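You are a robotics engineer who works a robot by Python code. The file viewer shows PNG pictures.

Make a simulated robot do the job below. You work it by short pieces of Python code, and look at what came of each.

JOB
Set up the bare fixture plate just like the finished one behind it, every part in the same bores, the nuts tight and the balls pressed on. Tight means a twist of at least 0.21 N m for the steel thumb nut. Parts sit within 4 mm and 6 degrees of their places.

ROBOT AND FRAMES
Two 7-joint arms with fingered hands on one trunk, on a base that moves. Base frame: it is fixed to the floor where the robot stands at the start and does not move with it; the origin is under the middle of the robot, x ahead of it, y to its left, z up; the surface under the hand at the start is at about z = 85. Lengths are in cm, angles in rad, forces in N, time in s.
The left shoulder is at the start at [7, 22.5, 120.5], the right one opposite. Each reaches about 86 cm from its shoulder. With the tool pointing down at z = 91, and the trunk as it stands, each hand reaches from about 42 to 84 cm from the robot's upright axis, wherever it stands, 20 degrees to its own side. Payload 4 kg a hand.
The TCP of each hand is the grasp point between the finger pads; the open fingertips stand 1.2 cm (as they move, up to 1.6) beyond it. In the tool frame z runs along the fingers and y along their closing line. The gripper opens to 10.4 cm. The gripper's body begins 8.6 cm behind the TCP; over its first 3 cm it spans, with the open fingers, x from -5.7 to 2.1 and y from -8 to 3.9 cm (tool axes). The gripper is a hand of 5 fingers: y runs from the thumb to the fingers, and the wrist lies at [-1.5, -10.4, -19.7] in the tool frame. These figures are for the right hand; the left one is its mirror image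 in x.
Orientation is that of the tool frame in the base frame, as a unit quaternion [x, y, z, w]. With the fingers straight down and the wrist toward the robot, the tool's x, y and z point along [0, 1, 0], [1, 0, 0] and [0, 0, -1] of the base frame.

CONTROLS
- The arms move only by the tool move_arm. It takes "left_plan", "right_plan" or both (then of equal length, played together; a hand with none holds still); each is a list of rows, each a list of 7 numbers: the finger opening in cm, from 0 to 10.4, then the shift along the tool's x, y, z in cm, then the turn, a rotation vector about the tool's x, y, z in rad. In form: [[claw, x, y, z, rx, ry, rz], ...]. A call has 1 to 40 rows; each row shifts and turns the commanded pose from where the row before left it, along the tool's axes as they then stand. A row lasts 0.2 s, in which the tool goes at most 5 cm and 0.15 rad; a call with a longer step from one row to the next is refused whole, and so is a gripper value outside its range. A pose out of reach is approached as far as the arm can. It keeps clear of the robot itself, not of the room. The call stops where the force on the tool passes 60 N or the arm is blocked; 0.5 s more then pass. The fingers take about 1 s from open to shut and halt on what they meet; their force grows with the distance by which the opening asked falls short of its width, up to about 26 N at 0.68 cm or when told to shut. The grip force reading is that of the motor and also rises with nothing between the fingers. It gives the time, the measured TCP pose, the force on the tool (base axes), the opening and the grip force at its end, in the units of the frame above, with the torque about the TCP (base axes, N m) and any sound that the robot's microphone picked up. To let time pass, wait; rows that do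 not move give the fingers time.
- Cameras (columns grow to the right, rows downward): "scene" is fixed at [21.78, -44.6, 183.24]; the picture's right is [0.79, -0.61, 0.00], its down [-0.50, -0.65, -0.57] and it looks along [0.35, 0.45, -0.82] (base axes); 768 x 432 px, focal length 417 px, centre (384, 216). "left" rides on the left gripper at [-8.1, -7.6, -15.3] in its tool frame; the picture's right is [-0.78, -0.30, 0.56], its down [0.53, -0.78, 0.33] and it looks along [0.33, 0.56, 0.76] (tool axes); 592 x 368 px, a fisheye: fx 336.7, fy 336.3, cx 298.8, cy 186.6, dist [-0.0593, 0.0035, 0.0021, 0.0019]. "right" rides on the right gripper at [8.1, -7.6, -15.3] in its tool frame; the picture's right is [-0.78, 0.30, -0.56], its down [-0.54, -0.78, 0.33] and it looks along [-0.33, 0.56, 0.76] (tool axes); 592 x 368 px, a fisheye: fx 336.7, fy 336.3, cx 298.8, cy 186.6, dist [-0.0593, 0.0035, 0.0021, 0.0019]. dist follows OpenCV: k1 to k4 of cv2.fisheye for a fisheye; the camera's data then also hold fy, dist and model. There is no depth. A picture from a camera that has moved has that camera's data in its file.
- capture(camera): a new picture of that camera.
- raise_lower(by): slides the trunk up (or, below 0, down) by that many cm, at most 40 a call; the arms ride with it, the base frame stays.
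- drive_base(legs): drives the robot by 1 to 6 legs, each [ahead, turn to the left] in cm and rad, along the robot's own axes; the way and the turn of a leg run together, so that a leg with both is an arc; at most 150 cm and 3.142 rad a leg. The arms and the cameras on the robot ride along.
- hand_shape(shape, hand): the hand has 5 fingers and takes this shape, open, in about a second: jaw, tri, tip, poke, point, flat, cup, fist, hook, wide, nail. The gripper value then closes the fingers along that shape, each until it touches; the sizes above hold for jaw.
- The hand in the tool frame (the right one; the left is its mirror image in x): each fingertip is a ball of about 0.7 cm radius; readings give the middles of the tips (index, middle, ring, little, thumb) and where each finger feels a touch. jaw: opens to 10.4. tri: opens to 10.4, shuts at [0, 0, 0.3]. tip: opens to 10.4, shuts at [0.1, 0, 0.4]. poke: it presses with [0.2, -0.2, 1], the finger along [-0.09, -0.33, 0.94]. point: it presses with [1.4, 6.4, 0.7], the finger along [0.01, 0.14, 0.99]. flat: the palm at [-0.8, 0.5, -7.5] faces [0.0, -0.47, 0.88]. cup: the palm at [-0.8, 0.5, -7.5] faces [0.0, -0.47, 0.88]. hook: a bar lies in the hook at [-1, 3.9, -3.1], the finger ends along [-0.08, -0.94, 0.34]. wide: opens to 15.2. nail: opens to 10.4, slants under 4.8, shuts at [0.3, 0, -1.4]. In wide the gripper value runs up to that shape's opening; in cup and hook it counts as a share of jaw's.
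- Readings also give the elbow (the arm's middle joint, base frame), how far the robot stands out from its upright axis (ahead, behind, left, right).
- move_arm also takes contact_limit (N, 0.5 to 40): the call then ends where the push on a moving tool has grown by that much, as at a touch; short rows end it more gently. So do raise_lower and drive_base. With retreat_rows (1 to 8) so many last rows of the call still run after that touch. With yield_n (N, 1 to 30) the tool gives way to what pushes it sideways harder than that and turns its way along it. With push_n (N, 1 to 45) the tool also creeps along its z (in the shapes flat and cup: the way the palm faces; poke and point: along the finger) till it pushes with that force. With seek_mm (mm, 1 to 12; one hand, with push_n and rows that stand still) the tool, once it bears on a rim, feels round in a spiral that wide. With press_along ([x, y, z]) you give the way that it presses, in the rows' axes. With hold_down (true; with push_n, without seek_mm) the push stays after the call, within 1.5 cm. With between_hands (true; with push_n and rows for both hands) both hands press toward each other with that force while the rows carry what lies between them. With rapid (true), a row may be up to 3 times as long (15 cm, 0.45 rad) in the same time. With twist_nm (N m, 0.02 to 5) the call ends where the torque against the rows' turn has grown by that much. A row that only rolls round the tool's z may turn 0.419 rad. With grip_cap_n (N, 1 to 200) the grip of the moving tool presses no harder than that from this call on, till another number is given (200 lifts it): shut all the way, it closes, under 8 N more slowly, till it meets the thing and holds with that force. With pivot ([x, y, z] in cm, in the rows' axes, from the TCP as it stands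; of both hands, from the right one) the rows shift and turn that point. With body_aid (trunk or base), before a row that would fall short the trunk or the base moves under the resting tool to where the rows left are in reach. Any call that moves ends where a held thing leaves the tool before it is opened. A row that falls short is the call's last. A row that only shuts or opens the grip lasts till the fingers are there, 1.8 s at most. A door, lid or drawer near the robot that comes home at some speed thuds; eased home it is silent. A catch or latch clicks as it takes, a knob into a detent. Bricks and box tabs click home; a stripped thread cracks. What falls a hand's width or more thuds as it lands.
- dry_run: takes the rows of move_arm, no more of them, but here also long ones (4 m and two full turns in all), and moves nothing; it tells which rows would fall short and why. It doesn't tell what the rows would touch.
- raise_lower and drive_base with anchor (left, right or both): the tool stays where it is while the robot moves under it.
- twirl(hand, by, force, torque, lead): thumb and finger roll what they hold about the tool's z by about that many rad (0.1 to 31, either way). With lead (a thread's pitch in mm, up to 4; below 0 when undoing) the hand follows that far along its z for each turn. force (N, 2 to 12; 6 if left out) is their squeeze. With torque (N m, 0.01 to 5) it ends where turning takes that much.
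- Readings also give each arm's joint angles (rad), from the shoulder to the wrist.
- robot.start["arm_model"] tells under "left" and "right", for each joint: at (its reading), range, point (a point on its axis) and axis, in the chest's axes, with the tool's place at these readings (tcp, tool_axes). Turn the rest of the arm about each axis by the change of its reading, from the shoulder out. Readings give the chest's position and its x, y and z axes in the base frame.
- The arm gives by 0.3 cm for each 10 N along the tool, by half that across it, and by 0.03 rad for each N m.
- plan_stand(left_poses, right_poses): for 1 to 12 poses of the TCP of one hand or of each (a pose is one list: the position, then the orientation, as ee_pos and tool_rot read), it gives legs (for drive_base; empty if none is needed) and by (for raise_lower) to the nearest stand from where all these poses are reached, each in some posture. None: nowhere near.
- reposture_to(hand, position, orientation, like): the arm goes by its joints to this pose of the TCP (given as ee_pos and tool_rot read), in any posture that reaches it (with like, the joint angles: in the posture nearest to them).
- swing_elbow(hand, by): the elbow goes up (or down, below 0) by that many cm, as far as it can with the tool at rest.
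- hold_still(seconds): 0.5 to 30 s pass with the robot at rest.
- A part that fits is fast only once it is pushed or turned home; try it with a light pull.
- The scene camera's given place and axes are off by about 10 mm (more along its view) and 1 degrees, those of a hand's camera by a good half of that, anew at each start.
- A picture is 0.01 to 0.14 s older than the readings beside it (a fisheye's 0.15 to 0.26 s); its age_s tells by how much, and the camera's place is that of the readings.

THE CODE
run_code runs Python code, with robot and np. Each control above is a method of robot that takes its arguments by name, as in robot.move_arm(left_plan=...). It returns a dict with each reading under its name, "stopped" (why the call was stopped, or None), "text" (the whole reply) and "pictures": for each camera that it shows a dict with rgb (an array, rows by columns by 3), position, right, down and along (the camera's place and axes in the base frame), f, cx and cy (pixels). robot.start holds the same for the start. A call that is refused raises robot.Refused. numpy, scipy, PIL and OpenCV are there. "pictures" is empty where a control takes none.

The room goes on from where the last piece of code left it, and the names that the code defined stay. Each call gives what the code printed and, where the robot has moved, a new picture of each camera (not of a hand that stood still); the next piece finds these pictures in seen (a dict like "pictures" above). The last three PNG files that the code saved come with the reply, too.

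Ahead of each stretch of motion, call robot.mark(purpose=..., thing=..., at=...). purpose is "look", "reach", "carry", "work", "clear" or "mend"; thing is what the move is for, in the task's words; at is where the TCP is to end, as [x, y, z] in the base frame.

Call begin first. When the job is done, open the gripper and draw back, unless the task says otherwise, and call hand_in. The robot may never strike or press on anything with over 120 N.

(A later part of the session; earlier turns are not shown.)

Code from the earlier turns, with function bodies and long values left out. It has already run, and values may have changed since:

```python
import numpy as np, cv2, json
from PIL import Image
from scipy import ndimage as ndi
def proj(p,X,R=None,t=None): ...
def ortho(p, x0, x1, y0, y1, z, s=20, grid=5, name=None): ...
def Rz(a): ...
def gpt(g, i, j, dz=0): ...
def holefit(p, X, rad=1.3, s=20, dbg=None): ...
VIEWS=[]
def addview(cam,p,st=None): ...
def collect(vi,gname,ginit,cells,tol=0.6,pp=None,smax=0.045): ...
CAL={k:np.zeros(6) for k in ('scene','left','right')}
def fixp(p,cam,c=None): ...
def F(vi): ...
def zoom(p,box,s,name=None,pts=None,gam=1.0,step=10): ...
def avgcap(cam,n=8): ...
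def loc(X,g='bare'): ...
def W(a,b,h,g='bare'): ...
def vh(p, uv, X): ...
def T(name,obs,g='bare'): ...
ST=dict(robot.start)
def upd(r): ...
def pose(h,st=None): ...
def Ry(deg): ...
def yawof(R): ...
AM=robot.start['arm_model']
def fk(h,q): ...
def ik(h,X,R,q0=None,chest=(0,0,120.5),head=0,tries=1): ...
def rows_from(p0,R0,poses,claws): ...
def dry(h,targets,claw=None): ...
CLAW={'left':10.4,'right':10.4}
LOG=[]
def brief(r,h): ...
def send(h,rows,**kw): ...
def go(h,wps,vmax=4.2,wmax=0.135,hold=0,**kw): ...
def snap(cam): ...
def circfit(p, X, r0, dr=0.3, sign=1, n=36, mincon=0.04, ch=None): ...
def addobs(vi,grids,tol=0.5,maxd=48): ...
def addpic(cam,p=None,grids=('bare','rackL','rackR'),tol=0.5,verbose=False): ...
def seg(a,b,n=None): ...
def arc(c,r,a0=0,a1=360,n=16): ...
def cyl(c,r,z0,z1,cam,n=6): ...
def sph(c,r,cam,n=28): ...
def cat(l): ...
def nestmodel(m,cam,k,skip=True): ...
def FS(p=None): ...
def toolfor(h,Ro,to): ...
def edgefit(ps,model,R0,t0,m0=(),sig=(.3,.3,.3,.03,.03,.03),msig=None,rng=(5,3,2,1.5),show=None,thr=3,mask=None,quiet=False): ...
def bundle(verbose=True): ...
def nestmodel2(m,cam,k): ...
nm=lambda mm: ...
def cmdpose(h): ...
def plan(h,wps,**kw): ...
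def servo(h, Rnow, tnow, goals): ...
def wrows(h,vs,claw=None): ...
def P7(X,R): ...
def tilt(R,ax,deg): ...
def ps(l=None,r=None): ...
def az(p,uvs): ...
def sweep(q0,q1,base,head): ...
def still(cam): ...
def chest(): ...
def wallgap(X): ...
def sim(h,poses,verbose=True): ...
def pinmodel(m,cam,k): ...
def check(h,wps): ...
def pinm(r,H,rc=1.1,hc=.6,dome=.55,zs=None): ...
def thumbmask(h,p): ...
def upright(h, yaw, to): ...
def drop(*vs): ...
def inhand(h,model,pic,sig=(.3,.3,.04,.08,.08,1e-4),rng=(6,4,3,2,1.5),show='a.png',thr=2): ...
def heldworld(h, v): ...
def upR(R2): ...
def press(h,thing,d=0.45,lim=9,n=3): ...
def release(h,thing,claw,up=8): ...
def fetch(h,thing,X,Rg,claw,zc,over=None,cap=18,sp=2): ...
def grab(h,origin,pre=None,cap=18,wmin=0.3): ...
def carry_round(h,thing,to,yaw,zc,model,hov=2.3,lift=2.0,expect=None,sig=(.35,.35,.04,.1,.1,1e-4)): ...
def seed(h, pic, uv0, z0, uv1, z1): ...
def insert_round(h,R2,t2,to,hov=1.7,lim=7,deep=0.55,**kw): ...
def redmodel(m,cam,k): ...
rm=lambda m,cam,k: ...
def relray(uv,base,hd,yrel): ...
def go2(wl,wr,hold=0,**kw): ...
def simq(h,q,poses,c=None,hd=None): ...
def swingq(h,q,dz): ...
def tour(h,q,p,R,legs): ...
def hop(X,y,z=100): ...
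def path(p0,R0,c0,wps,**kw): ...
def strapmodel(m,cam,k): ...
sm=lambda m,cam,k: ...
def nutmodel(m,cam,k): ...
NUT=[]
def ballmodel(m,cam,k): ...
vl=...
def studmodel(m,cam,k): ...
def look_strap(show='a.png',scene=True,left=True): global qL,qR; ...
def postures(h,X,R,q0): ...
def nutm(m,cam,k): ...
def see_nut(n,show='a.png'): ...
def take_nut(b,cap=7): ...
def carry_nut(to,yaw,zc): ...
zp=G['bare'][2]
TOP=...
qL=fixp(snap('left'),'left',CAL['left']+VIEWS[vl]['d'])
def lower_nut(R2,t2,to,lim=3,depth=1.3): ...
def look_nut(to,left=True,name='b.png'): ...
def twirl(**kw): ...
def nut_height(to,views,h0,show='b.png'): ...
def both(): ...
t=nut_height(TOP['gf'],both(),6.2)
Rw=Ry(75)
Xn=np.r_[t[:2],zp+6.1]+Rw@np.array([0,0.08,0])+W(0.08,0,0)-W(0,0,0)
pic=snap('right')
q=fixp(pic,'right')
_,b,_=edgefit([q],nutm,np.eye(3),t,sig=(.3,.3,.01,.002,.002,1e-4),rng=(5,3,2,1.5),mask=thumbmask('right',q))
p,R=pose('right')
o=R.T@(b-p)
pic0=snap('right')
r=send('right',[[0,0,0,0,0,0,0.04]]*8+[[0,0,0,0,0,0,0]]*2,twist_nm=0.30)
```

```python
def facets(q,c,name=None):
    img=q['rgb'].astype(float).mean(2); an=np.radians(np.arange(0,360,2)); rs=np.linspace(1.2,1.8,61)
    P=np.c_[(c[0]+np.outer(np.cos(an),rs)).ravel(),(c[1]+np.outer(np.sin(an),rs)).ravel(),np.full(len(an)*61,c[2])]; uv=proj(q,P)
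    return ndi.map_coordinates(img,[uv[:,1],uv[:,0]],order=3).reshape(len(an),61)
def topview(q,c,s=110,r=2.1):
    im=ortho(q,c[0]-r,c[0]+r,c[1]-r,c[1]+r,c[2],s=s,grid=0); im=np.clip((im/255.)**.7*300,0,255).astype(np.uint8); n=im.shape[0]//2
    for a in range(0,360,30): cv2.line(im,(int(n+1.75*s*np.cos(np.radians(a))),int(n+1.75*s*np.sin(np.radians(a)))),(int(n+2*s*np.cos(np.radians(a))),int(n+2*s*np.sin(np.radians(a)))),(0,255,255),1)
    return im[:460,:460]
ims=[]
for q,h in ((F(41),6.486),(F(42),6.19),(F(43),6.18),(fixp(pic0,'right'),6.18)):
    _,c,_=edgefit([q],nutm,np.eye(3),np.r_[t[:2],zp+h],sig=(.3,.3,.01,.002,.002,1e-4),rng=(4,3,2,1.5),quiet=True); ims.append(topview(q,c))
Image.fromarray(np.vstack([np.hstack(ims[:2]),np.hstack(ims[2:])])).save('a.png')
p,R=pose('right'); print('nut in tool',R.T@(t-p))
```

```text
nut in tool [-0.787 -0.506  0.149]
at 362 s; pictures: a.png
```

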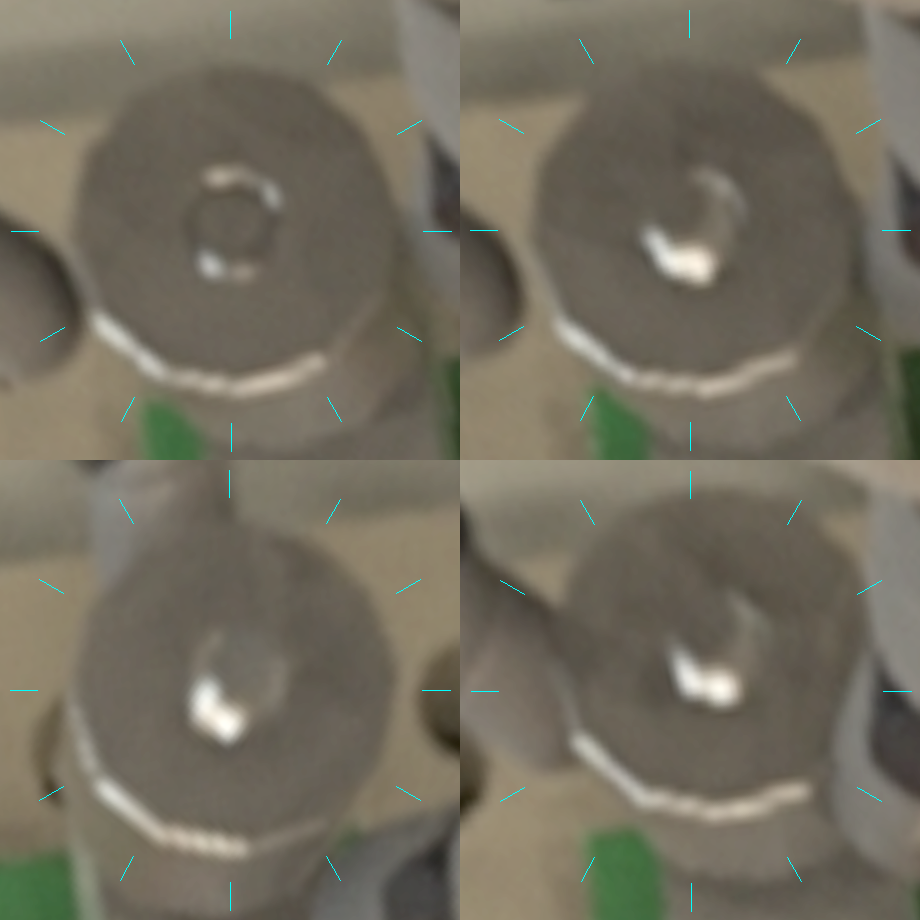

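```python
import inspect
ps=snap('scene'); pr=snap('right'); pl=snap('left')
Image.fromarray(cv2.resize(ps['rgb'],None,fx=2,fy=2,interpolation=cv2.INTER_CUBIC)).save('a.png')
Image.fromarray(cv2.resize(pr['rgb'],None,fx=2,fy=2,interpolation=cv2.INTER_CUBIC)).save('b.png')
Image.fromarray(cv2.resize(pl['rgb'],None,fx=2,fy=2,interpolation=cv2.INTER_CUBIC)).save('c.png')
print(LOG[-1]['text'])
for r in LOG[-8:]:
    print('---'); print('\n'.join(l for l in r['text'].split('\n') if not l.startswith(('left','chest','stands','robot x','trunk'))))
```

```text
clock: 361.2
left_ee_pos: [52.93, 44.99, 103.0]
left_tool_rot: [0.966, 0.259, 0.0, 0.0]
left_ft_force: [-0.2, -1.0, -0.7]
left_mean force: [0.29, 0.44, -0.11]
left_moment: [-0.01, -0.01, 0.0]
left_opening: 3.63
left_gripper_force: 0.1
left_shape: tri
left_fingertips: [[-0.93, 2.51, 0.38], [0.94, 2.62, 0.4], [2.63, -0.71, -5.55], [3.51, -0.81, -6.22], [0.07, -2.62, 0.23]]
left_joint angles: [0.539, 1.415, -0.356, 1.838, 1.929, -1.309, -0.761]
left_elbow: [19.58, 61.53, 116.06]
right_ee_pos: [62.26, 22.88, 93.54]
right_tool_rot: [0.282, 0.959, 0.004, -0.002]
right_ft_force: [-3.4, 3.5, 2.6]
right_mean force: [-5.91, 5.05, -0.05]
right_moment: [-0.01, 0.03, 0.01]
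right_opening: 0.72
right_gripper_force: 15.2
right_shape: tip
right_fingertips: [[0.01, 1.49, 0.43], [-0.91, -0.38, -4.71], [-2.45, -0.64, -5.59], [-3.57, -0.77, -6.12], [0.58, -0.42, 0.23]]
right_touch: [-, -, -, -, [-0.02, -0.63, 0.24]]
right_joint angles: [1.0, 0.012, -1.042, 1.459, 0.78, -1.292, 0.19]
right_elbow: [45.57, -13.89, 103.25]
right joints allow a turn about the tool's z of: [1.222, -1.396]
trunk travel left (down, up): [-69.8, 24.2]
robot x, y, heading: [9.8, 6.53, 0.031]
stands out: [59.6, 27.0, 61.8, 30.8]
chest position: [9.56, 6.36, 120.25]
chest axes: [[0.9995, 0.0307, 0.0007], [-0.0307, 0.9995, -0.0009], [-0.0007, 0.0009, 1.0]]
stopped in row 10 (right hand): the held thing left the tool; the commanded pose is now the measured one
---
clock: 214.3
right_ee_pos: [62.77, 22.16, 93.78]
right_tool_rot: [0.087, 0.996, 0.0, -0.002]
right_ft_force: [0.3, -0.4, 1.3]
right_moment: [-0.01, 0.0, -0.02]
right_opening: 2.41
right_gripper_force: 7.3
right_shape: tip
right_fingertips: [[0.1, 1.86, 0.34], [-0.75, -0.27, -5.91], [-2.51, -0.52, -6.65], [-3.78, -0.56, -7.1], [-0.03, -1.94, 0.33]]
right_touch: [[0.18, 1.49, 0.33], -, -, -, [-0.04, -1.38, 0.27]]
right_joint angles: [1.037, 0.0, -0.977, 1.309, 1.079, -1.3, -0.339]
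right_elbow: [46.28, -13.73, 104.56]
right joints allow a turn about the tool's z of: [1.571, -1.047]
stopped in row 9 (right hand): the force on the tool changed by as much as was asked; the commanded pose now lies on the row's line, as far along as the tool got
---
clock: 250.3
right_ee_pos: [62.74, 22.03, 93.52]
right_tool_rot: [0.087, 0.996, 0.0, -0.002]
right_ft_force: [-0.2, 0.5, -0.2]
right_moment: [-0.02, 0.02, -0.02]
right_opening: 2.81
right_gripper_force: 0.0
right_shape: tip
right_fingertips: [[0.96, 2.15, 0.41], [-0.78, -0.28, -5.19], [-2.5, -0.58, -5.97], [-3.7, -0.6, -6.63], [-0.93, -2.15, 0.41]]
right_joint angles: [1.033, 0.002, -0.979, 1.307, 1.077, -1.297, -0.342]
right_elbow: [46.36, -13.49, 104.5]
fingers rolled: 12.549
strokes: 18
---
clock: 311.9
right_ee_pos: [62.77, 22.08, 93.22]
right_tool_rot: [0.087, 0.996, 0.0, -0.002]
right_ft_force: [0.3, 0.4, -0.1]
right_mean force: [0.27, -0.33, -0.09]
right_moment: [0.0, -0.02, 0.03]
right_opening: 3.28
right_gripper_force: 0.0
right_shape: tip
right_fingertips: [[0.69, 2.3, 0.42], [-0.71, -0.26, -5.07], [-2.5, -0.58, -5.97], [-3.64, -0.7, -6.41], [-0.68, -2.13, 0.33]]
right_joint angles: [1.028, 0.0, -0.981, 1.304, 1.075, -1.292, -0.346]
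right_elbow: [46.29, -13.5, 104.31]
fingers rolled: 19.879
strokes: 30
---
clock: 346.0
right_ee_pos: [62.61, 21.29, 92.97]
right_tool_rot: [0.516, 0.857, -0.001, 0.001]
right_ft_force: [0.8, 0.9, 0.0]
right_mean force: [0.69, -0.81, 0.1]
right_moment: [-0.02, 0.02, -0.01]
right_opening: 2.91
right_gripper_force: 0.1
right_shape: tip
right_fingertips: [[0.09, 2.25, 0.44], [-0.85, -0.3, -5.94], [-2.37, -0.45, -6.42], [-3.72, -0.53, -7.01], [-0.11, -1.91, 0.32]]
right_touch: [[0.29, 1.63, 0.45], -, -, -, -]
right_joint angles: [0.894, -0.065, -1.004, 1.539, 0.358, -1.525, 0.663]
right_elbow: [43.63, -11.41, 100.45]
fingers rolled: 4.014
strokes: 5
---
clock: 354.4
right_ee_pos: [62.67, 22.25, 93.31]
right_tool_rot: [0.159, 0.987, 0.002, 0.001]
right_ft_force: [-0.9, -0.7, -1.1]
right_moment: [-0.02, 0.03, -0.01]
right_opening: 3.99
right_gripper_force: 0.0
right_shape: tip
right_fingertips: [[0.02, 2.7, 0.36], [-0.92, -0.41, -4.75], [-2.5, -0.68, -5.5], [-3.63, -0.79, -6.13], [0.01, -2.72, 0.25]]
right_joint angles: [1.031, 0.023, -1.026, 1.37, 0.988, -1.257, -0.143]
right_elbow: [46.24, -14.1, 104.09]
right joints allow a turn about the tool's z of: [1.571, -1.047]
---
clock: 355.7
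right_ee_pos: [62.69, 22.14, 93.25]
right_tool_rot: [0.13, 0.991, 0.001, 0.0]
right_ft_force: [-0.4, 0.0, 0.8]
right_moment: [0.03, -0.01, -0.03]
right_opening: 3.99
right_gripper_force: 0.0
right_shape: tip
right_fingertips: [[0.02, 2.7, 0.36], [-0.92, -0.41, -4.75], [-2.5, -0.68, -5.5], [-3.63, -0.79, -6.13], [0.01, -2.72, 0.25]]
right_joint angles: [1.037, 0.021, -1.023, 1.347, 1.031, -1.258, -0.218]
right_elbow: [46.25, -14.09, 104.62]
right joints allow a turn about the tool's z of: [1.571, -1.047]
---
clock: 357.7
right_ee_pos: [62.48, 22.24, 93.27]
right_tool_rot: [0.13, 0.991, 0.0, 0.0]
right_ft_force: [-2.1, -0.1, 0.3]
right_mean force: [-2.6, 0.54, -0.03]
right_moment: [0.0, 0.02, -0.01]
right_opening: 2.5
right_gripper_force: 19.8
right_shape: tip
right_fingertips: [[0.22, 1.49, 0.27], [-0.78, -0.46, -5.45], [-2.45, -0.7, -6.19], [-3.59, -0.68, -6.79], [0.11, -2.11, 0.21]]
right_touch: [[0.07, 1.14, 0.3], -, -, -, [-0.16, -1.58, 0.22]]
right_joint angles: [1.035, 0.017, -1.025, 1.349, 1.028, -1.26, -0.215]
right_elbow: [46.26, -13.86, 104.36]
right joints allow a turn about the tool's z of: [1.571, -1.047]
---
clock: 361.2
right_ee_pos: [62.26, 22.88, 93.54]
right_tool_rot: [0.282, 0.959, 0.004, -0.002]
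right_ft_force: [-3.4, 3.5, 2.6]
right_mean force: [-5.91, 5.05, -0.05]
right_moment: [-0.01, 0.03, 0.01]
right_opening: 0.72
right_gripper_force: 15.2
right_shape: tip
right_fingertips: [[0.01, 1.49, 0.43], [-0.91, -0.38, -4.71], [-2.45, -0.64, -5.59], [-3.57, -0.77, -6.12], [0.58, -0.42, 0.23]]
right_touch: [-, -, -, -, [-0.02, -0.63, 0.24]]
right_joint angles: [1.0, 0.012, -1.042, 1.459, 0.78, -1.292, 0.19]
right_elbow: [45.57, -13.89, 103.25]
right joints allow a turn about the tool's z of: [1.222, -1.396]
stopped in row 10 (right hand): the held thing left the tool; the commanded pose is now the measured one
at 362 s; pictures: a.png, b.png, c.png
```

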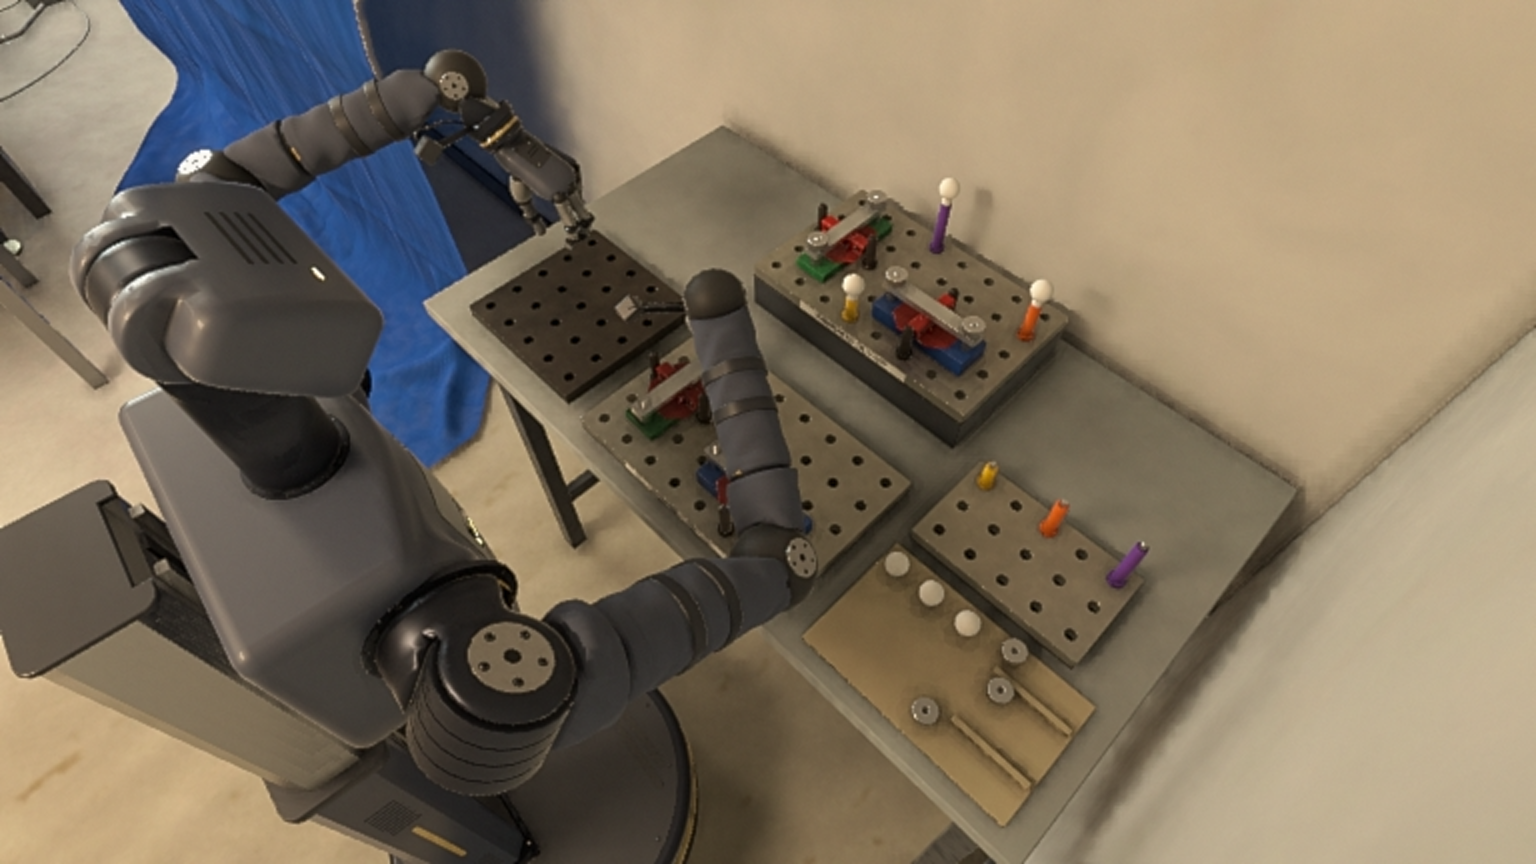

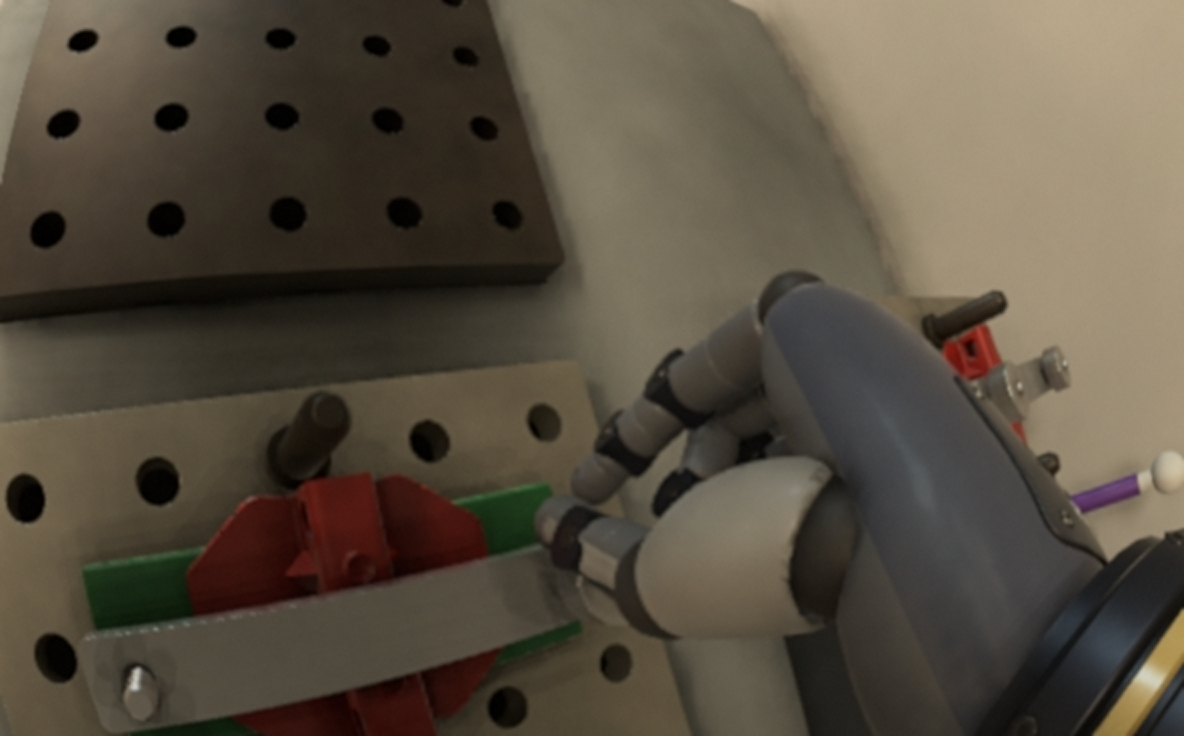

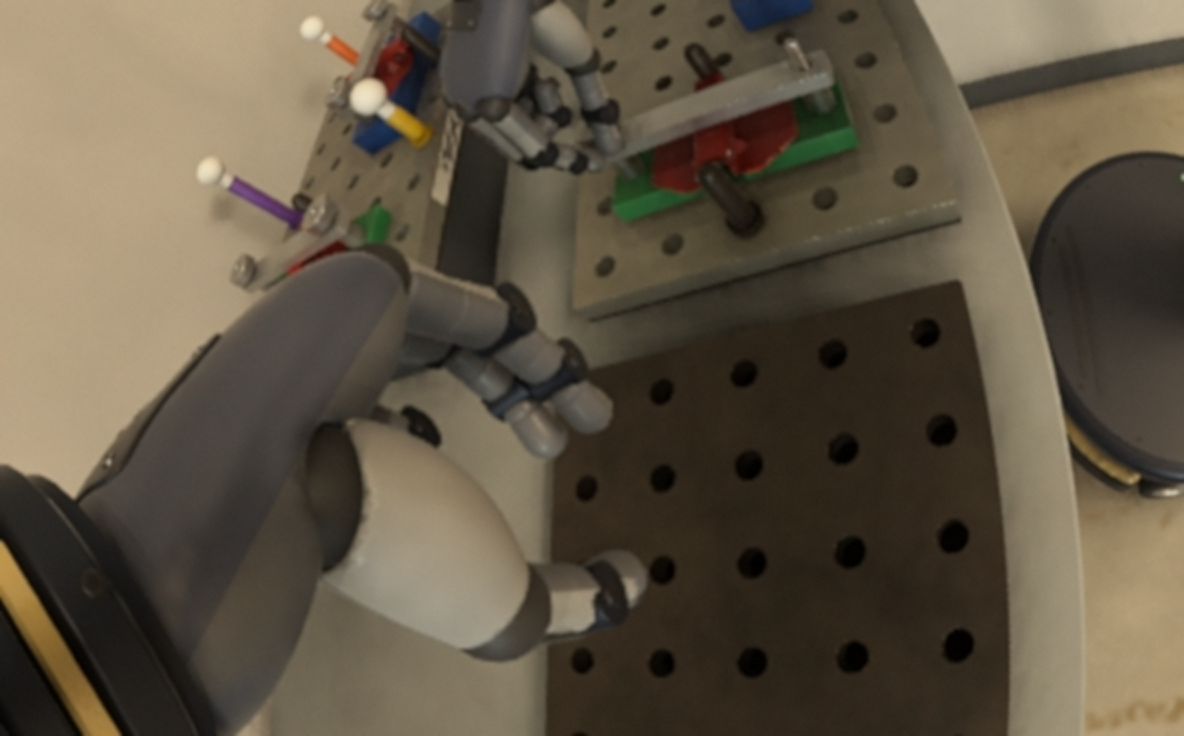

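```python
n=1; X=NUT[n]+[0,0,1.5]; print(X)
pc,Rc=cmdpose('right'); print(pc,yawof(Rc))
wp=[(pc+Rc@[0.7,0,0]+[0,0,1.2],Rc,0.7,0.5,1.2),(np.r_[(pc+Rc@[0.7,0,0])[:2],99.5],Rc,2.0,3),(np.r_[X[:2],98],Ry(10),4.3,6),(X,Ry(10),4.3,0,2.5)]
CLAW['right']=0.7
ok=check('right',wp); print(ok)
if ok:
    robot.mark(purpose='reach',thing='thumb nut',at=NUT[n].tolist())
    r=go('right',wp,hold=1)
    b=see_nut(n); print(loc(b),loc(NUT[n]))
```

```text
[ 53.201 -32.554  88.648]
[62.35  22.511 93.635] 57.157317998228905
end q [ 0.04  1.72 -0.57  2.12  0.9  -0.49  0.79] elbow [ 19.8 -48.6 124.3] min wall gap elbow 9.1 wrist 19.0 err 0.00
21 rows: every row is in reach
False
at 362 s; pictures: scene
```

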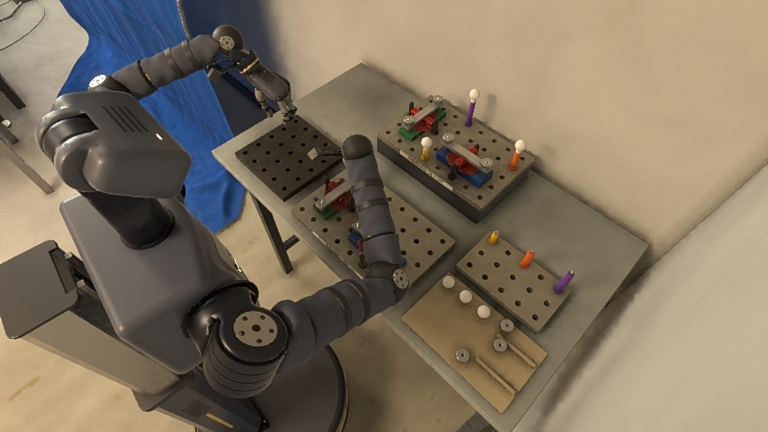

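```python
for n_ in (1,2,3):
  X=NUT[n_]+[0,0,1.5]; print('nut',n_,X)
  for yaw in (30,10,-10,-25,-45,-60):
    wp=[(pc+Rc@[0.7,0,0]+[0,0,1.2],Rc,0.7,0.5,1.2),(np.r_[(pc+Rc@[0.7,0,0])[:2],99.5],Rc,2.0,3),(np.r_[X[:2],98],Ry(yaw),4.3,6),(X,Ry(yaw),4.3,0,2.5)]
    print(yaw,end=' '); check('right',wp)
```

```text
nut 1 [ 53.201 -32.554  88.648]
30 end q [ 0.02  1.72 -0.54  2.    1.62 -0.4  -0.19] elbow [ 19.9 -48.6 124.1] min wall gap elbow 9.1 wrist 15.5 err 0.00
21 rows: every row is in reach
10 end q [ 0.04  1.72 -0.57  2.12  0.9  -0.49  0.79] elbow [ 19.8 -48.6 124.3] min wall gap elbow 9.1 wrist 19.0 err 0.00
21 rows: every row is in reach
-10 end q [ 0.03  1.64 -0.51  2.21  0.65 -0.82  1.27] elbow [ 20.  -48.8 121.6] min wall gap elbow 9.1 wrist 22.6 err 0.00
21 rows: every row is in reach
-25 end q [-0.16  1.42 -0.2   2.24  0.59 -1.18  1.36] elbow [ 19.3 -48.4 114.8] min wall gap elbow 9.1 wrist 25.3 err 0.00
22 rows: every row is in reach
-45 end q [ 0.07  1.18 -0.31  2.23  0.48 -1.6   1.51] elbow [ 20.9 -46.1 107.4] min wall gap elbow 10.9 wrist 28.3 err 0.00
22 rows: every row is in reach
-60 end q [ 0.36  1.19 -0.62  2.19  0.52 -1.78  1.8 ] elbow [ 24.4 -45.9 108.3] min wall gap elbow 10.9 wrist 30.0 err 1.98
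24 rows: every row is in reach
nut 2 [ 61.661 -36.146  88.655]
30 end q [ 0.24  1.25 -0.32  1.65  1.5  -0.93 -0.41] elbow [ 22.6 -46.9 110.2] min wall gap elbow 9.9 wrist 10.9 err 0.00
22 rows: every row is in reach
10 end q [ 0.18  1.3  -0.33  1.78  1.16 -0.85  0.2 ] elbow [ 21.8 -47.4 111.4] min wall gap elbow 9.6 wrist 14.3 err 0.00
22 rows: every row is in reach
-10 end q [ 0.2   1.26 -0.34  1.88  0.83 -1.02  0.73] elbow [ 22.2 -47.  110. ] min wall gap elbow 10.0 wrist 18.0 err 0.00
22 rows: every row is in reach
-25 end q [ 0.26  1.18 -0.38  1.91  0.65 -1.23  1.01] elbow [ 23.3 -46.  108. ] min wall gap elbow 10.8 wrist 20.6 err 0.00
22 rows: every row is in reach
-45 end q [ 0.36  1.06 -0.43  1.91  0.49 -1.53  1.29] elbow [ 25.8 -44.  105.1] min wall gap elbow 12.5 wrist 23.6 err 0.00
23 rows: every row is in reach
-60 end q [ 0.44  0.96 -0.45  1.86  0.39 -1.74  1.46] elbow [ 28.  -42.  103.1] min wall gap elbow 14.2 wrist 25.3 err 0.00
24 rows: every row is in reach
nut 3 [ 66.379 -33.877  88.734]
30 end q [ 0.48  1.08 -0.42  1.52  1.36 -1.05 -0.39] elbow [ 27.3 -44.3 106.6] min wall gap elbow 11.9 wrist 12.5 err 0.00
21 rows: every row is in reach
10 end q [ 0.43  1.1  -0.43  1.66  1.06 -1.01  0.15] elbow [ 26.3 -44.7 106.8] min wall gap elbow 11.7 wrist 16.0 err 0.00
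21 rows: every row is in reach
-10 end q [ 0.43  1.07 -0.45  1.75  0.76 -1.15  0.64] elbow [ 26.7 -44.1 105.9] min wall gap elbow 12.2 wrist 19.6 err 0.00
21 rows: every row is in reach
-25 end q [ 0.47  1.01 -0.49  1.78  0.59 -1.32  0.93] elbow [ 28.  -43.1 104.8] min wall gap elbow 13.1 wrist 22.2 err 0.00
22 rows: every row is in reach
-45 end q [ 0.55  0.91 -0.53  1.76  0.42 -1.57  1.23] elbow [ 30.4 -41.  103.2] min wall gap elbow 15.0 wrist 25.3 err 0.00
22 rows: every row is in reach
-60 end q [ 0.6   0.82 -0.55  1.7   0.33 -1.75  1.41] elbow [ 32.5 -38.9 102.1] min wall gap elbow 16.8 wrist 27.0 err 0.00
24 rows: every row is in reach
at 362 s; pictures: scene
```

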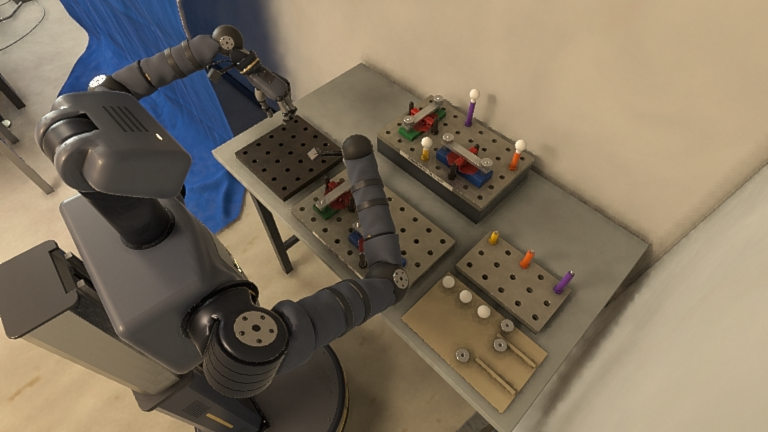

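```python
L=[(wallgap(np.array(r['right_elbow'])),r['clock'],r['right_elbow'],r['right_ee_pos'],round(yawof(pose('right',r)[1])),r['right_joint angles']) for r in LOG if 'right_elbow' in r]
for l in sorted(L)[:6]: print(l)
q=FS()
im=ortho(q,44,76,-52,-12,86.2,s=30,name='a.png')
print(NUT)
```

```text
(np.float64(11.71071), 6.3, [12.2, -47.19, 141.86], [46.27, -25.59, 119.45], 0, [-0.162, 2.265, 0.529, 2.128, 1.794, -1.005, 0.937])
(np.float64(11.771396999999997), 31.1, [12.19, -47.13, 141.53], [46.28, -25.54, 119.48], 0, [-0.161, 2.267, 0.534, 2.122, 1.803, -1.011, 0.93])
(np.float64(11.771396999999997), 34.1, [12.19, -47.13, 141.53], [46.4, -25.52, 119.37], 0, [-0.161, 2.267, 0.534, 2.122, 1.803, -1.011, 0.93])
(np.float64(11.771396999999997), 36.2, [12.19, -47.13, 141.53], [46.21, -25.59, 119.54], 0, [-0.161, 2.267, 0.532, 2.122, 1.803, -1.011, 0.932])
(np.float64(11.771396999999997), 37.0, [12.19, -47.13, 141.53], [46.18, -25.59, 119.53], 0, [-0.161, 2.267, 0.532, 2.122, 1.803, -1.011, 0.932])
(np.float64(11.771396999999997), 39.8, [12.19, -47.13, 141.53], [46.21, -25.57, 119.53], 0, [-0.161, 2.267, 0.534, 2.122, 1.803, -1.011, 0.932])
[array([ 51.288, -26.333,  87.139]), array([ 53.201, -32.554,  87.148]), array([ 61.661, -36.146,  87.155]), array([ 66.379, -33.877,  87.234])]
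at 362 s; pictures: a.png
```

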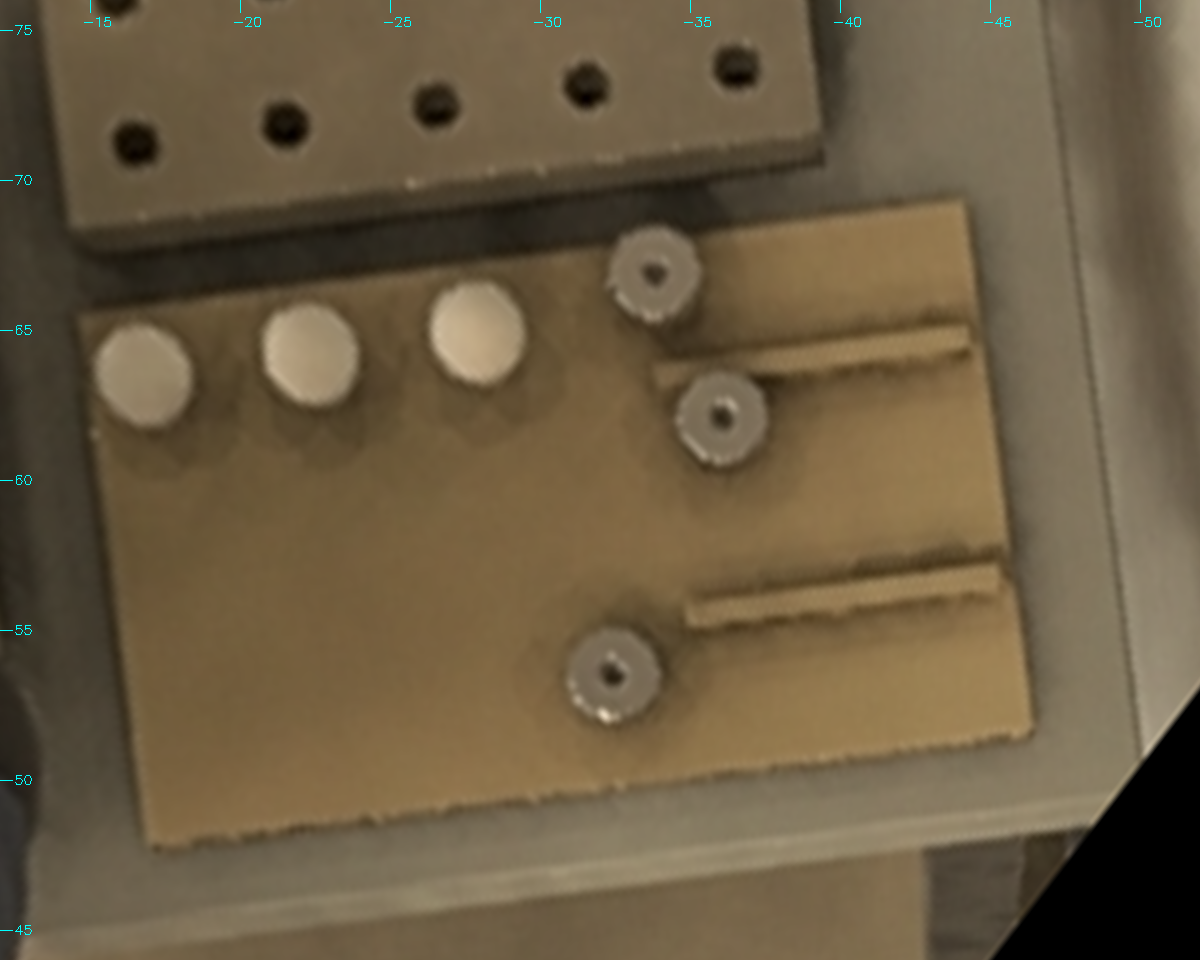

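```python
for r in LOG[-24:-6]:
    if 'right_elbow' in r: print(r['clock'],r['right_ee_pos'],round(yawof(pose('right',r)[1])),r['right_elbow'],round(wallgap(np.array(r['right_elbow'])),1),r['right_joint angles'])
print(np.array(AM['right']['range']).round(2).tolist())
c,hd=chest()
X=NUT[1]+[0,0,1.5]
for yaw in (20,0,-20):
    wp=[(np.r_[X[:2],98],Ry(yaw),4.3,6),(X,Ry(yaw),4.3,0,2.5)]
    ps_,cs=path(pc,Rc,0.7,wp); o=sim('right',ps_); q=o[-1][0]
    for dz in (-8,-14,-18,-22):
        q2=swingq('right',q,dz); p,Q,pt=fk('right',q2); e=Rz(hd)@pt[3]+c; print('   ',yaw,dz,q2.round(2),e.round(1),round(wallgap(e),1))
```

```text
165.7 [56.58, -24.87, 86.93] 7 [18.86, -39.46, 97.04] 18.5 [-0.061, 0.801, 0.002, 2.159, 0.642, -1.272, 0.34]
167.3 [56.57, -24.87, 86.89] 7 [18.67, -39.47, 97.25] 18.5 [-0.063, 0.799, 0.003, 2.159, 0.641, -1.271, 0.34]
168.6 [56.55, -24.82, 88.05] 7 [18.84, -40.01, 97.62] 18.0 [-0.045, 0.813, 0.012, 2.176, 0.661, -1.302, 0.351]
173.6 [55.9, 21.06, 95.55] 99 [44.77, -14.53, 102.22] 39.9 [0.953, 0.026, -0.902, 1.497, 1.206, -1.454, -0.553]
176.0 [56.18, 21.15, 93.75] 97 [44.56, -13.99, 101.55] 40.4 [0.935, 0.023, -0.923, 1.475, 1.175, -1.431, -0.548]
178.0 [56.22, 21.3, 92.18] 97 [44.15, -14.49, 100.75] 40.0 [0.911, 0.03, -0.935, 1.466, 1.162, -1.407, -0.569]
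179.5 [56.21, 21.28, 92.17] 97 [44.15, -14.49, 100.75] 40.0 [0.911, 0.03, -0.935, 1.466, 1.162, -1.408, -0.567]
185.8 [60.53, -42.54, 89.12] -83 [28.65, -38.83, 99.24] 17.9 [0.391, 0.799, -0.202, 1.726, 0.162, -1.939, 1.48]
188.0 [60.2, -42.49, 87.76] -83 [28.12, -38.42, 98.74] 18.3 [0.363, 0.789, -0.202, 1.719, 0.15, -1.916, 1.499]
193.1 [53.74, 0.83, 96.63] 8 [40.81, -29.6, 101.86] 25.4 [0.857, 0.511, -1.012, 2.318, 0.478, -1.866, 1.14]
196.7 [53.95, 0.58, 93.4] 9 [39.06, -30.92, 100.28] 24.4 [0.785, 0.552, -1.051, 2.295, 0.407, -1.754, 1.122]
198.2 [53.98, 0.58, 93.45] 9 [39.06, -30.92, 100.28] 24.4 [0.785, 0.552, -1.051, 2.295, 0.407, -1.754, 1.121]
199.9 [53.22, -11.36, 97.51] 25 [30.87, -43.12, 107.74] 13.3 [0.7, 1.035, -0.707, 2.389, 0.916, -1.407, 0.688]
205.2 [51.14, -26.06, 88.61] 15 [14.18, -37.86, 95.98] 20.7 [-0.234, 0.703, 0.281, 2.272, 0.81, -1.386, 0.047]
207.4 [51.2, -26.21, 87.03] 15 [13.67, -37.5, 95.45] 21.1 [-0.257, 0.682, 0.267, 2.248, 0.78, -1.346, 0.031]
211.8 [62.59, 22.03, 95.64] 80 [46.8, -13.46, 105.52] 40.7 [1.07, -0.007, -0.969, 1.314, 1.094, -1.335, -0.318]
214.3 [62.77, 22.16, 93.78] 80 [46.28, -13.73, 104.56] 40.5 [1.037, 0.0, -0.977, 1.309, 1.079, -1.3, -0.339]
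250.3 [62.74, 22.03, 93.52] 80 [46.36, -13.49, 104.5] 40.7 [1.033, 0.002, -0.979, 1.307, 1.077, -1.297, -0.342]
[[-1.15, 2.97], [-0.4, 2.57], [-2.57, 2.57], [0.03, 2.51], [-2.86, 2.86], [-2.01, 2.01], [-3.0, 3.0]]
end q [ 0.12  1.71 -0.63  2.06  1.22 -0.42  0.33] elbow [ 19.4 -48.7 123.9] min wall gap elbow 9.1 wrist 17.2 err 0.00
    20 -8 [ 2.23  1.73 -2.56  2.06  1.23 -0.68  0.15] [ 15.9 -48.7 116.4] 9.7
    20 -14 [ 2.27  1.81 -2.56  2.08  1.23 -0.72  0.09] [ 14.2 -48.4 114.7] 10.3
    20 -18 [ 2.31  1.88 -2.56  2.1   1.24 -0.76  0.04] [ 12.8 -47.9 113. ] 11.0
    20 -22 [ 2.4   2.   -2.56  2.11  1.24 -0.85 -0.05] [ 10.8 -46.6 109.9] 12.4
end q [ 0.11  1.68 -0.61  2.17  0.73 -0.65  1.06] elbow [ 19.6 -48.8 122.9] min wall gap elbow 9.1 wrist 20.8 err 0.00
    0 -8 [ 2.19  1.71 -2.56  2.17  0.82 -0.8   0.81] [ 16.3 -48.8 116.8] 9.6
    0 -14 [ 2.22  1.79 -2.56  2.18  0.85 -0.81  0.72] [ 14.4 -48.5 115.2] 10.2
    0 -18 [ 2.27  1.86 -2.56  2.19  0.88 -0.83  0.64] [ 12.8 -48.  113.6] 10.8
    0 -22 [ 2.35  1.98 -2.56  2.2   0.92 -0.89  0.5 ] [ 10.7 -46.8 110.5] 12.3
end q [-0.04  1.54 -0.39  2.23  0.61 -1.03  1.38] elbow [ 20.  -48.8 118.6] min wall gap elbow 9.1 wrist 24.4 err 0.00
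    -20 -8 [-0.33  1.27  0.05  2.23  0.6  -1.2   1.12] [ 17.1 -47.5 110.6] 10.8
    -20 -14 [-0.28  1.07  0.12  2.23  0.57 -1.32  0.92] [ 15.7 -45.  104.6] 13.5
    -20 -18 [-0.24  0.92  0.17  2.23  0.53 -1.4   0.79] [ 15.3 -42.4 100.6] 16.0
    -20 -22 [-0.19  0.75  0.23  2.23  0.47 -1.49  0.63] [ 15.4 -38.9  96.6] 19.5
at 362 s; pictures: none, as the robot has not moved
```

```python
def simq(h,q,poses):
    old=ST[h+'_joint angles']; ST[h+'_joint angles']=list(q)
    try: return sim(h,poses)
    finally: ST[h+'_joint angles']=old
X=NUT[1]+[0,0,1.5]
p1=np.r_[(pc+Rc@[0.7,0,0])[:2],99.5]
ps1,_=path(pc,Rc,0.7,[(p1,Rc,2.0)]); q1=sim('right',ps1)[-1][0]
for dz in (-4,-7,-10):
    q2=swingq('right',q1,dz); print(dz,q2.round(2))
    for yaw in (10,-10):
        ps_,cs=path(p1,Rc,2.0,[(np.r_[X[:2],98],Ry(yaw),4.3,6),(X,Ry(yaw),4.3,0,2.5)]); simq('right',q2,ps_)
print('mid swing')
for pm,ym in (([57,-8,99.5],30),([58,-14,99],20)):
  pm=np.array(pm,float); ps1,_=path(pc,Rc,0.7,[(p1,Rc,2.0,3),(pm,Ry(ym),4.3)]); q1=sim('right',ps1)[-1][0]
  for dz in (-6,-10):
    q2=swingq('right',q1,dz); print(dz,q2.round(2))
    ps_,cs=path(pm,Ry(ym),4.3,[(np.r_[X[:2],96],Ry(5),4.3,6),(X,Ry(5),4.3,0,2.5)]); simq('right',q2,ps_)
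```

```text
end q [ 1.09 -0.01 -0.99  1.5   0.83 -1.41  0.23] elbow [ 46.9 -13.  106. ] min wall gap elbow 40.5 wrist 65.3 err 0.00
-4 [ 0.93 -0.14 -0.77  1.5   0.62 -1.56  0.06]
end q [-0.16  0.64  0.42  2.12  0.83 -1.44 -0.09] elbow [ 15.5 -36.3  94.3] min wall gap elbow 18.4 wrist 19.0 err 0.00
end q [-0.16  0.62  0.34  2.21  0.55 -1.49  0.3 ] elbow [ 15.4 -35.7  93.8] min wall gap elbow 19.3 wrist 22.6 err 0.00
-7 [ 0.75 -0.39 -0.47  1.5   0.27 -1.7  -0.23]
end q [ 0.04  0.31  0.57  2.12  0.63 -1.71 -0.39] elbow [ 20.4 -26.8  89.2] min wall gap elbow 27.6 wrist 19.0 err 1.47
end q [ 0.02  0.25  0.5   2.21  0.36 -1.68 -0.08] elbow [ 19.9 -24.9  88.6] min wall gap elbow 29.4 wrist 22.6 err 1.95
-10 [ 0.73 -0.39 -0.46  1.52  0.26 -1.69 -0.23]
end q [ 0.04  0.31  0.57  2.12  0.63 -1.71 -0.39] elbow [ 20.5 -26.8  89.2] min wall gap elbow 27.6 wrist 19.0 err 1.54
end q [ 0.02  0.25  0.5   2.21  0.35 -1.68 -0.09] elbow [ 19.9 -24.8  88.5] min wall gap elbow 29.5 wrist 22.6 err 2.01
mid swing
end q [ 0.76  0.8  -0.63  2.24  0.93 -1.55  0.52] elbow [ 35.5 -38.2 104. ] min wall gap elbow 17.7 wrist 39.4 err 0.00
-6 [ 0.59  0.57 -0.39  2.24  0.8  -1.76  0.34]
end q [-0.24  0.76  0.37  2.15  0.82 -1.34  0.11] elbow [ 14.3 -39.3  97.1] min wall gap elbow 16.1 wrist 19.9 err 0.00
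-10 [ 0.51  0.34 -0.21  2.24  0.64 -1.93  0.14]
end q [-0.08  0.47  0.47  2.15  0.68 -1.57 -0.13] elbow [ 17.2 -31.8  91.3] min wall gap elbow 23.5 wrist 19.9 err 0.00
end q [ 0.67  0.94 -0.54  2.24  0.93 -1.5   0.57] elbow [ 32.  -41.5 105.4] min wall gap elbow 14.8 wrist 34.9 err 0.00
-6 [ 0.52  0.72 -0.3   2.24  0.81 -1.69  0.41]
end q [-0.27  0.82  0.35  2.15  0.84 -1.29  0.16] elbow [ 14.  -40.7  98.7] min wall gap elbow 14.8 wrist 19.9 err 0.00
-10 [ 0.47  0.51 -0.15  2.24  0.69 -1.84  0.25]
end q [-0.14  0.58  0.43  2.15  0.74 -1.49 -0.04] elbow [ 15.9 -34.6  93. ] min wall gap elbow 20.7 wrist 19.9 err 0.00
at 362 s; pictures: none, as the robot has not moved
```

```python
n=1; X=NUT[n]+[0,0,1.5]
robot.mark(purpose='clear',thing='thumb nut',at=p1.tolist())
r=go('right',[(pc+Rc@[0.7,0,0]+[0,0,1.2],Rc,0.7,0.5,1.2),(p1,Rc,2.5)])
robot.mark(purpose='reach',thing='thumb nut',at=NUT[n].tolist())
r=upd(robot.swing_elbow(hand='right',by=-3.5)); LOG.append(r); brief(r,'right'); print(ST['right_elbow'])
wp=[(np.r_[X[:2],98],Ry(5),4.3,6),(X,Ry(5),4.3,0,2.5)]
ok=check('right',wp); print(ok)
if ok:
    r=go('right',wp,hold=1); print(ST['right_elbow'],wallgap(np.array(ST['right_elbow'])))
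    b=see_nut(n); print(loc(b),loc(NUT[n]))
```

```text
cmd-meas [ 0.09 -0.37  0.09]
right t363.1 pos [61.87 22.98 99.27] loc [15.94  3.93 12.07] yaw 57.12 tilt [0.02 0.47] F [-0.6, -1.0, -0.7] M [0.0, 0.01, -0.03] open 2.44 gf 0.1  right joints allow a turn about the tool's z of: [1.745, -1.396]
right t364.0 pos [61.88 22.98 99.24] loc [15.95  3.93 12.04] yaw 57.12 tilt [0.02 0.47] F [0.7, 0.0, 0.4] M [0.0, 0.03, 0.01] open 2.59 gf 0.0  
[44.55, -9.62, 102.37]
end q [-0.21  0.7   0.39  2.15  0.79 -1.39  0.07] elbow [ 14.7 -38.   95.8] min wall gap elbow 16.8 wrist 19.9 err 0.00
19 rows: every row is in reach
True
right t368.2 pos [ 53.28 -32.46  88.63] loc [ 0.27 57.79  1.43] yaw 5.19 tilt [0.16 0.01] F [0.5, 0.1, -0.8] M [0.0, 0.0, 0.0] open 4.27 gf 0.1  right joints allow a turn about the tool's z of: [1.222, -3.491]
[13.73, -45.12, 104.91] 13.563099
fit dx [-0.425  0.335 -0.004] deg [ 0.038  0.033 -0.   ] m [] | sd [0.011 0.01  0.01 ] [0.114 0.114 0.006] n [44] med px 0.47
nut in tool [ 0.285 -0.484  1.485]
[-0.2   57.491 -0.06 ] [ 0.178 57.878 -0.056]
at 368 s; pictures: scene, right, a.png
```

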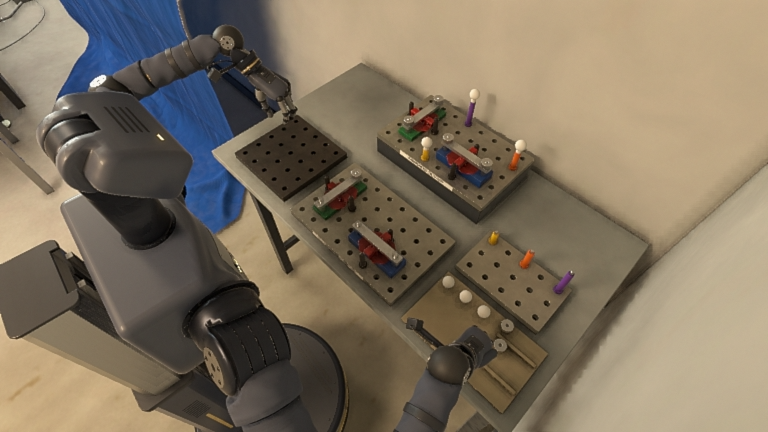

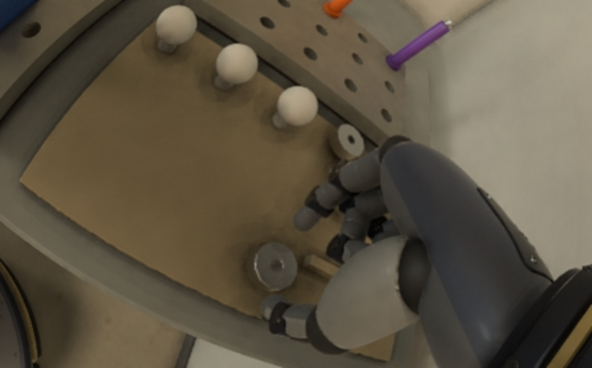

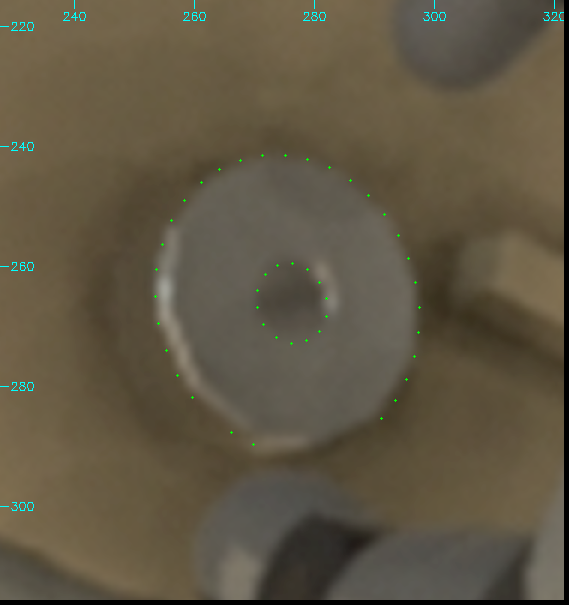

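```python
take_nut(b)
v,(R2,t2)=carry_nut(TOP['gn'],75,99.0)
print('stud top',loc(TOP['gn']))
qL=fixp(snap('left'),'left',CAL['left']+VIEWS[vl]['d']); to=TOP['gn']; u=proj(qL,to)[0].astype(int)
Image.fromarray(np.hstack([zoom(F(v),(225,215,345,315),6,gam=.7,pts=[to]),zoom(qL,(u[0]-45,u[1]-40,u[0]+45,u[1]+35),8,gam=.7,pts=np.vstack([[to],t2+arc([0,0,0],1.5,n=24)[0]@R2.T]))])).save('b.png')
```

```text
right t370.7 pos [ 52.78 -32.22  87.12] loc [-0.2  57.49 -0.08] yaw 5.19 tilt [0.16 0.01] F [0.6, -0.1, -0.1] M [0.0, -0.02, -0.02] open 2.33 gf 7.0  right_touch: [[-0.16, 1.56, 0.43], -, -, -, [-0.19, -1.35, 0.36]] | right joints allow a turn about the tool's z of: [1.222, -3.491]
   [ 0.001 -0.003 -0.024] [[-0.01, 1.89, 0.39], [-1.0, -0.3, -5.47], [-2.48, -0.61, -6.22], [-3.62, -0.73, -6.75], [0.02, -1.86, 0.34]]
fit dx [-0.054  0.209 -0.003] deg [ 0.104 -0.092 -0.   ] m [] | sd [0.022 0.019 0.029] [0.553 0.54  0.006] n [19] med px 0.67
  in tool [ 0.214 -0.038 -0.021] axis deg [-0.103  0.061]
end q [ 1.08  0.19 -1.22  1.89  1.   -1.31  0.25] elbow [ 46.5 -19.5 105.3] min wall gap elbow 9.2 wrist 20.3 err 0.00
21 rows: every row is in reach
Traceback (most recent call last):
  File "code107", line 3, in <module>
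    v,(R2,t2)=carry_nut(TOP['gn'],75,99.0)
              ~~~~~~~~~^^^^^^^^^^^^^^^^^^^
  File "code90", line 12, in carry_nut
    if not check('right',wp): raise Exception('not in reach')
                              ^^^^^^^^^^^^^^^^^^^^^^^^^^^^^^^
Exception: not in reach
at 371 s; pictures: scene, right
```

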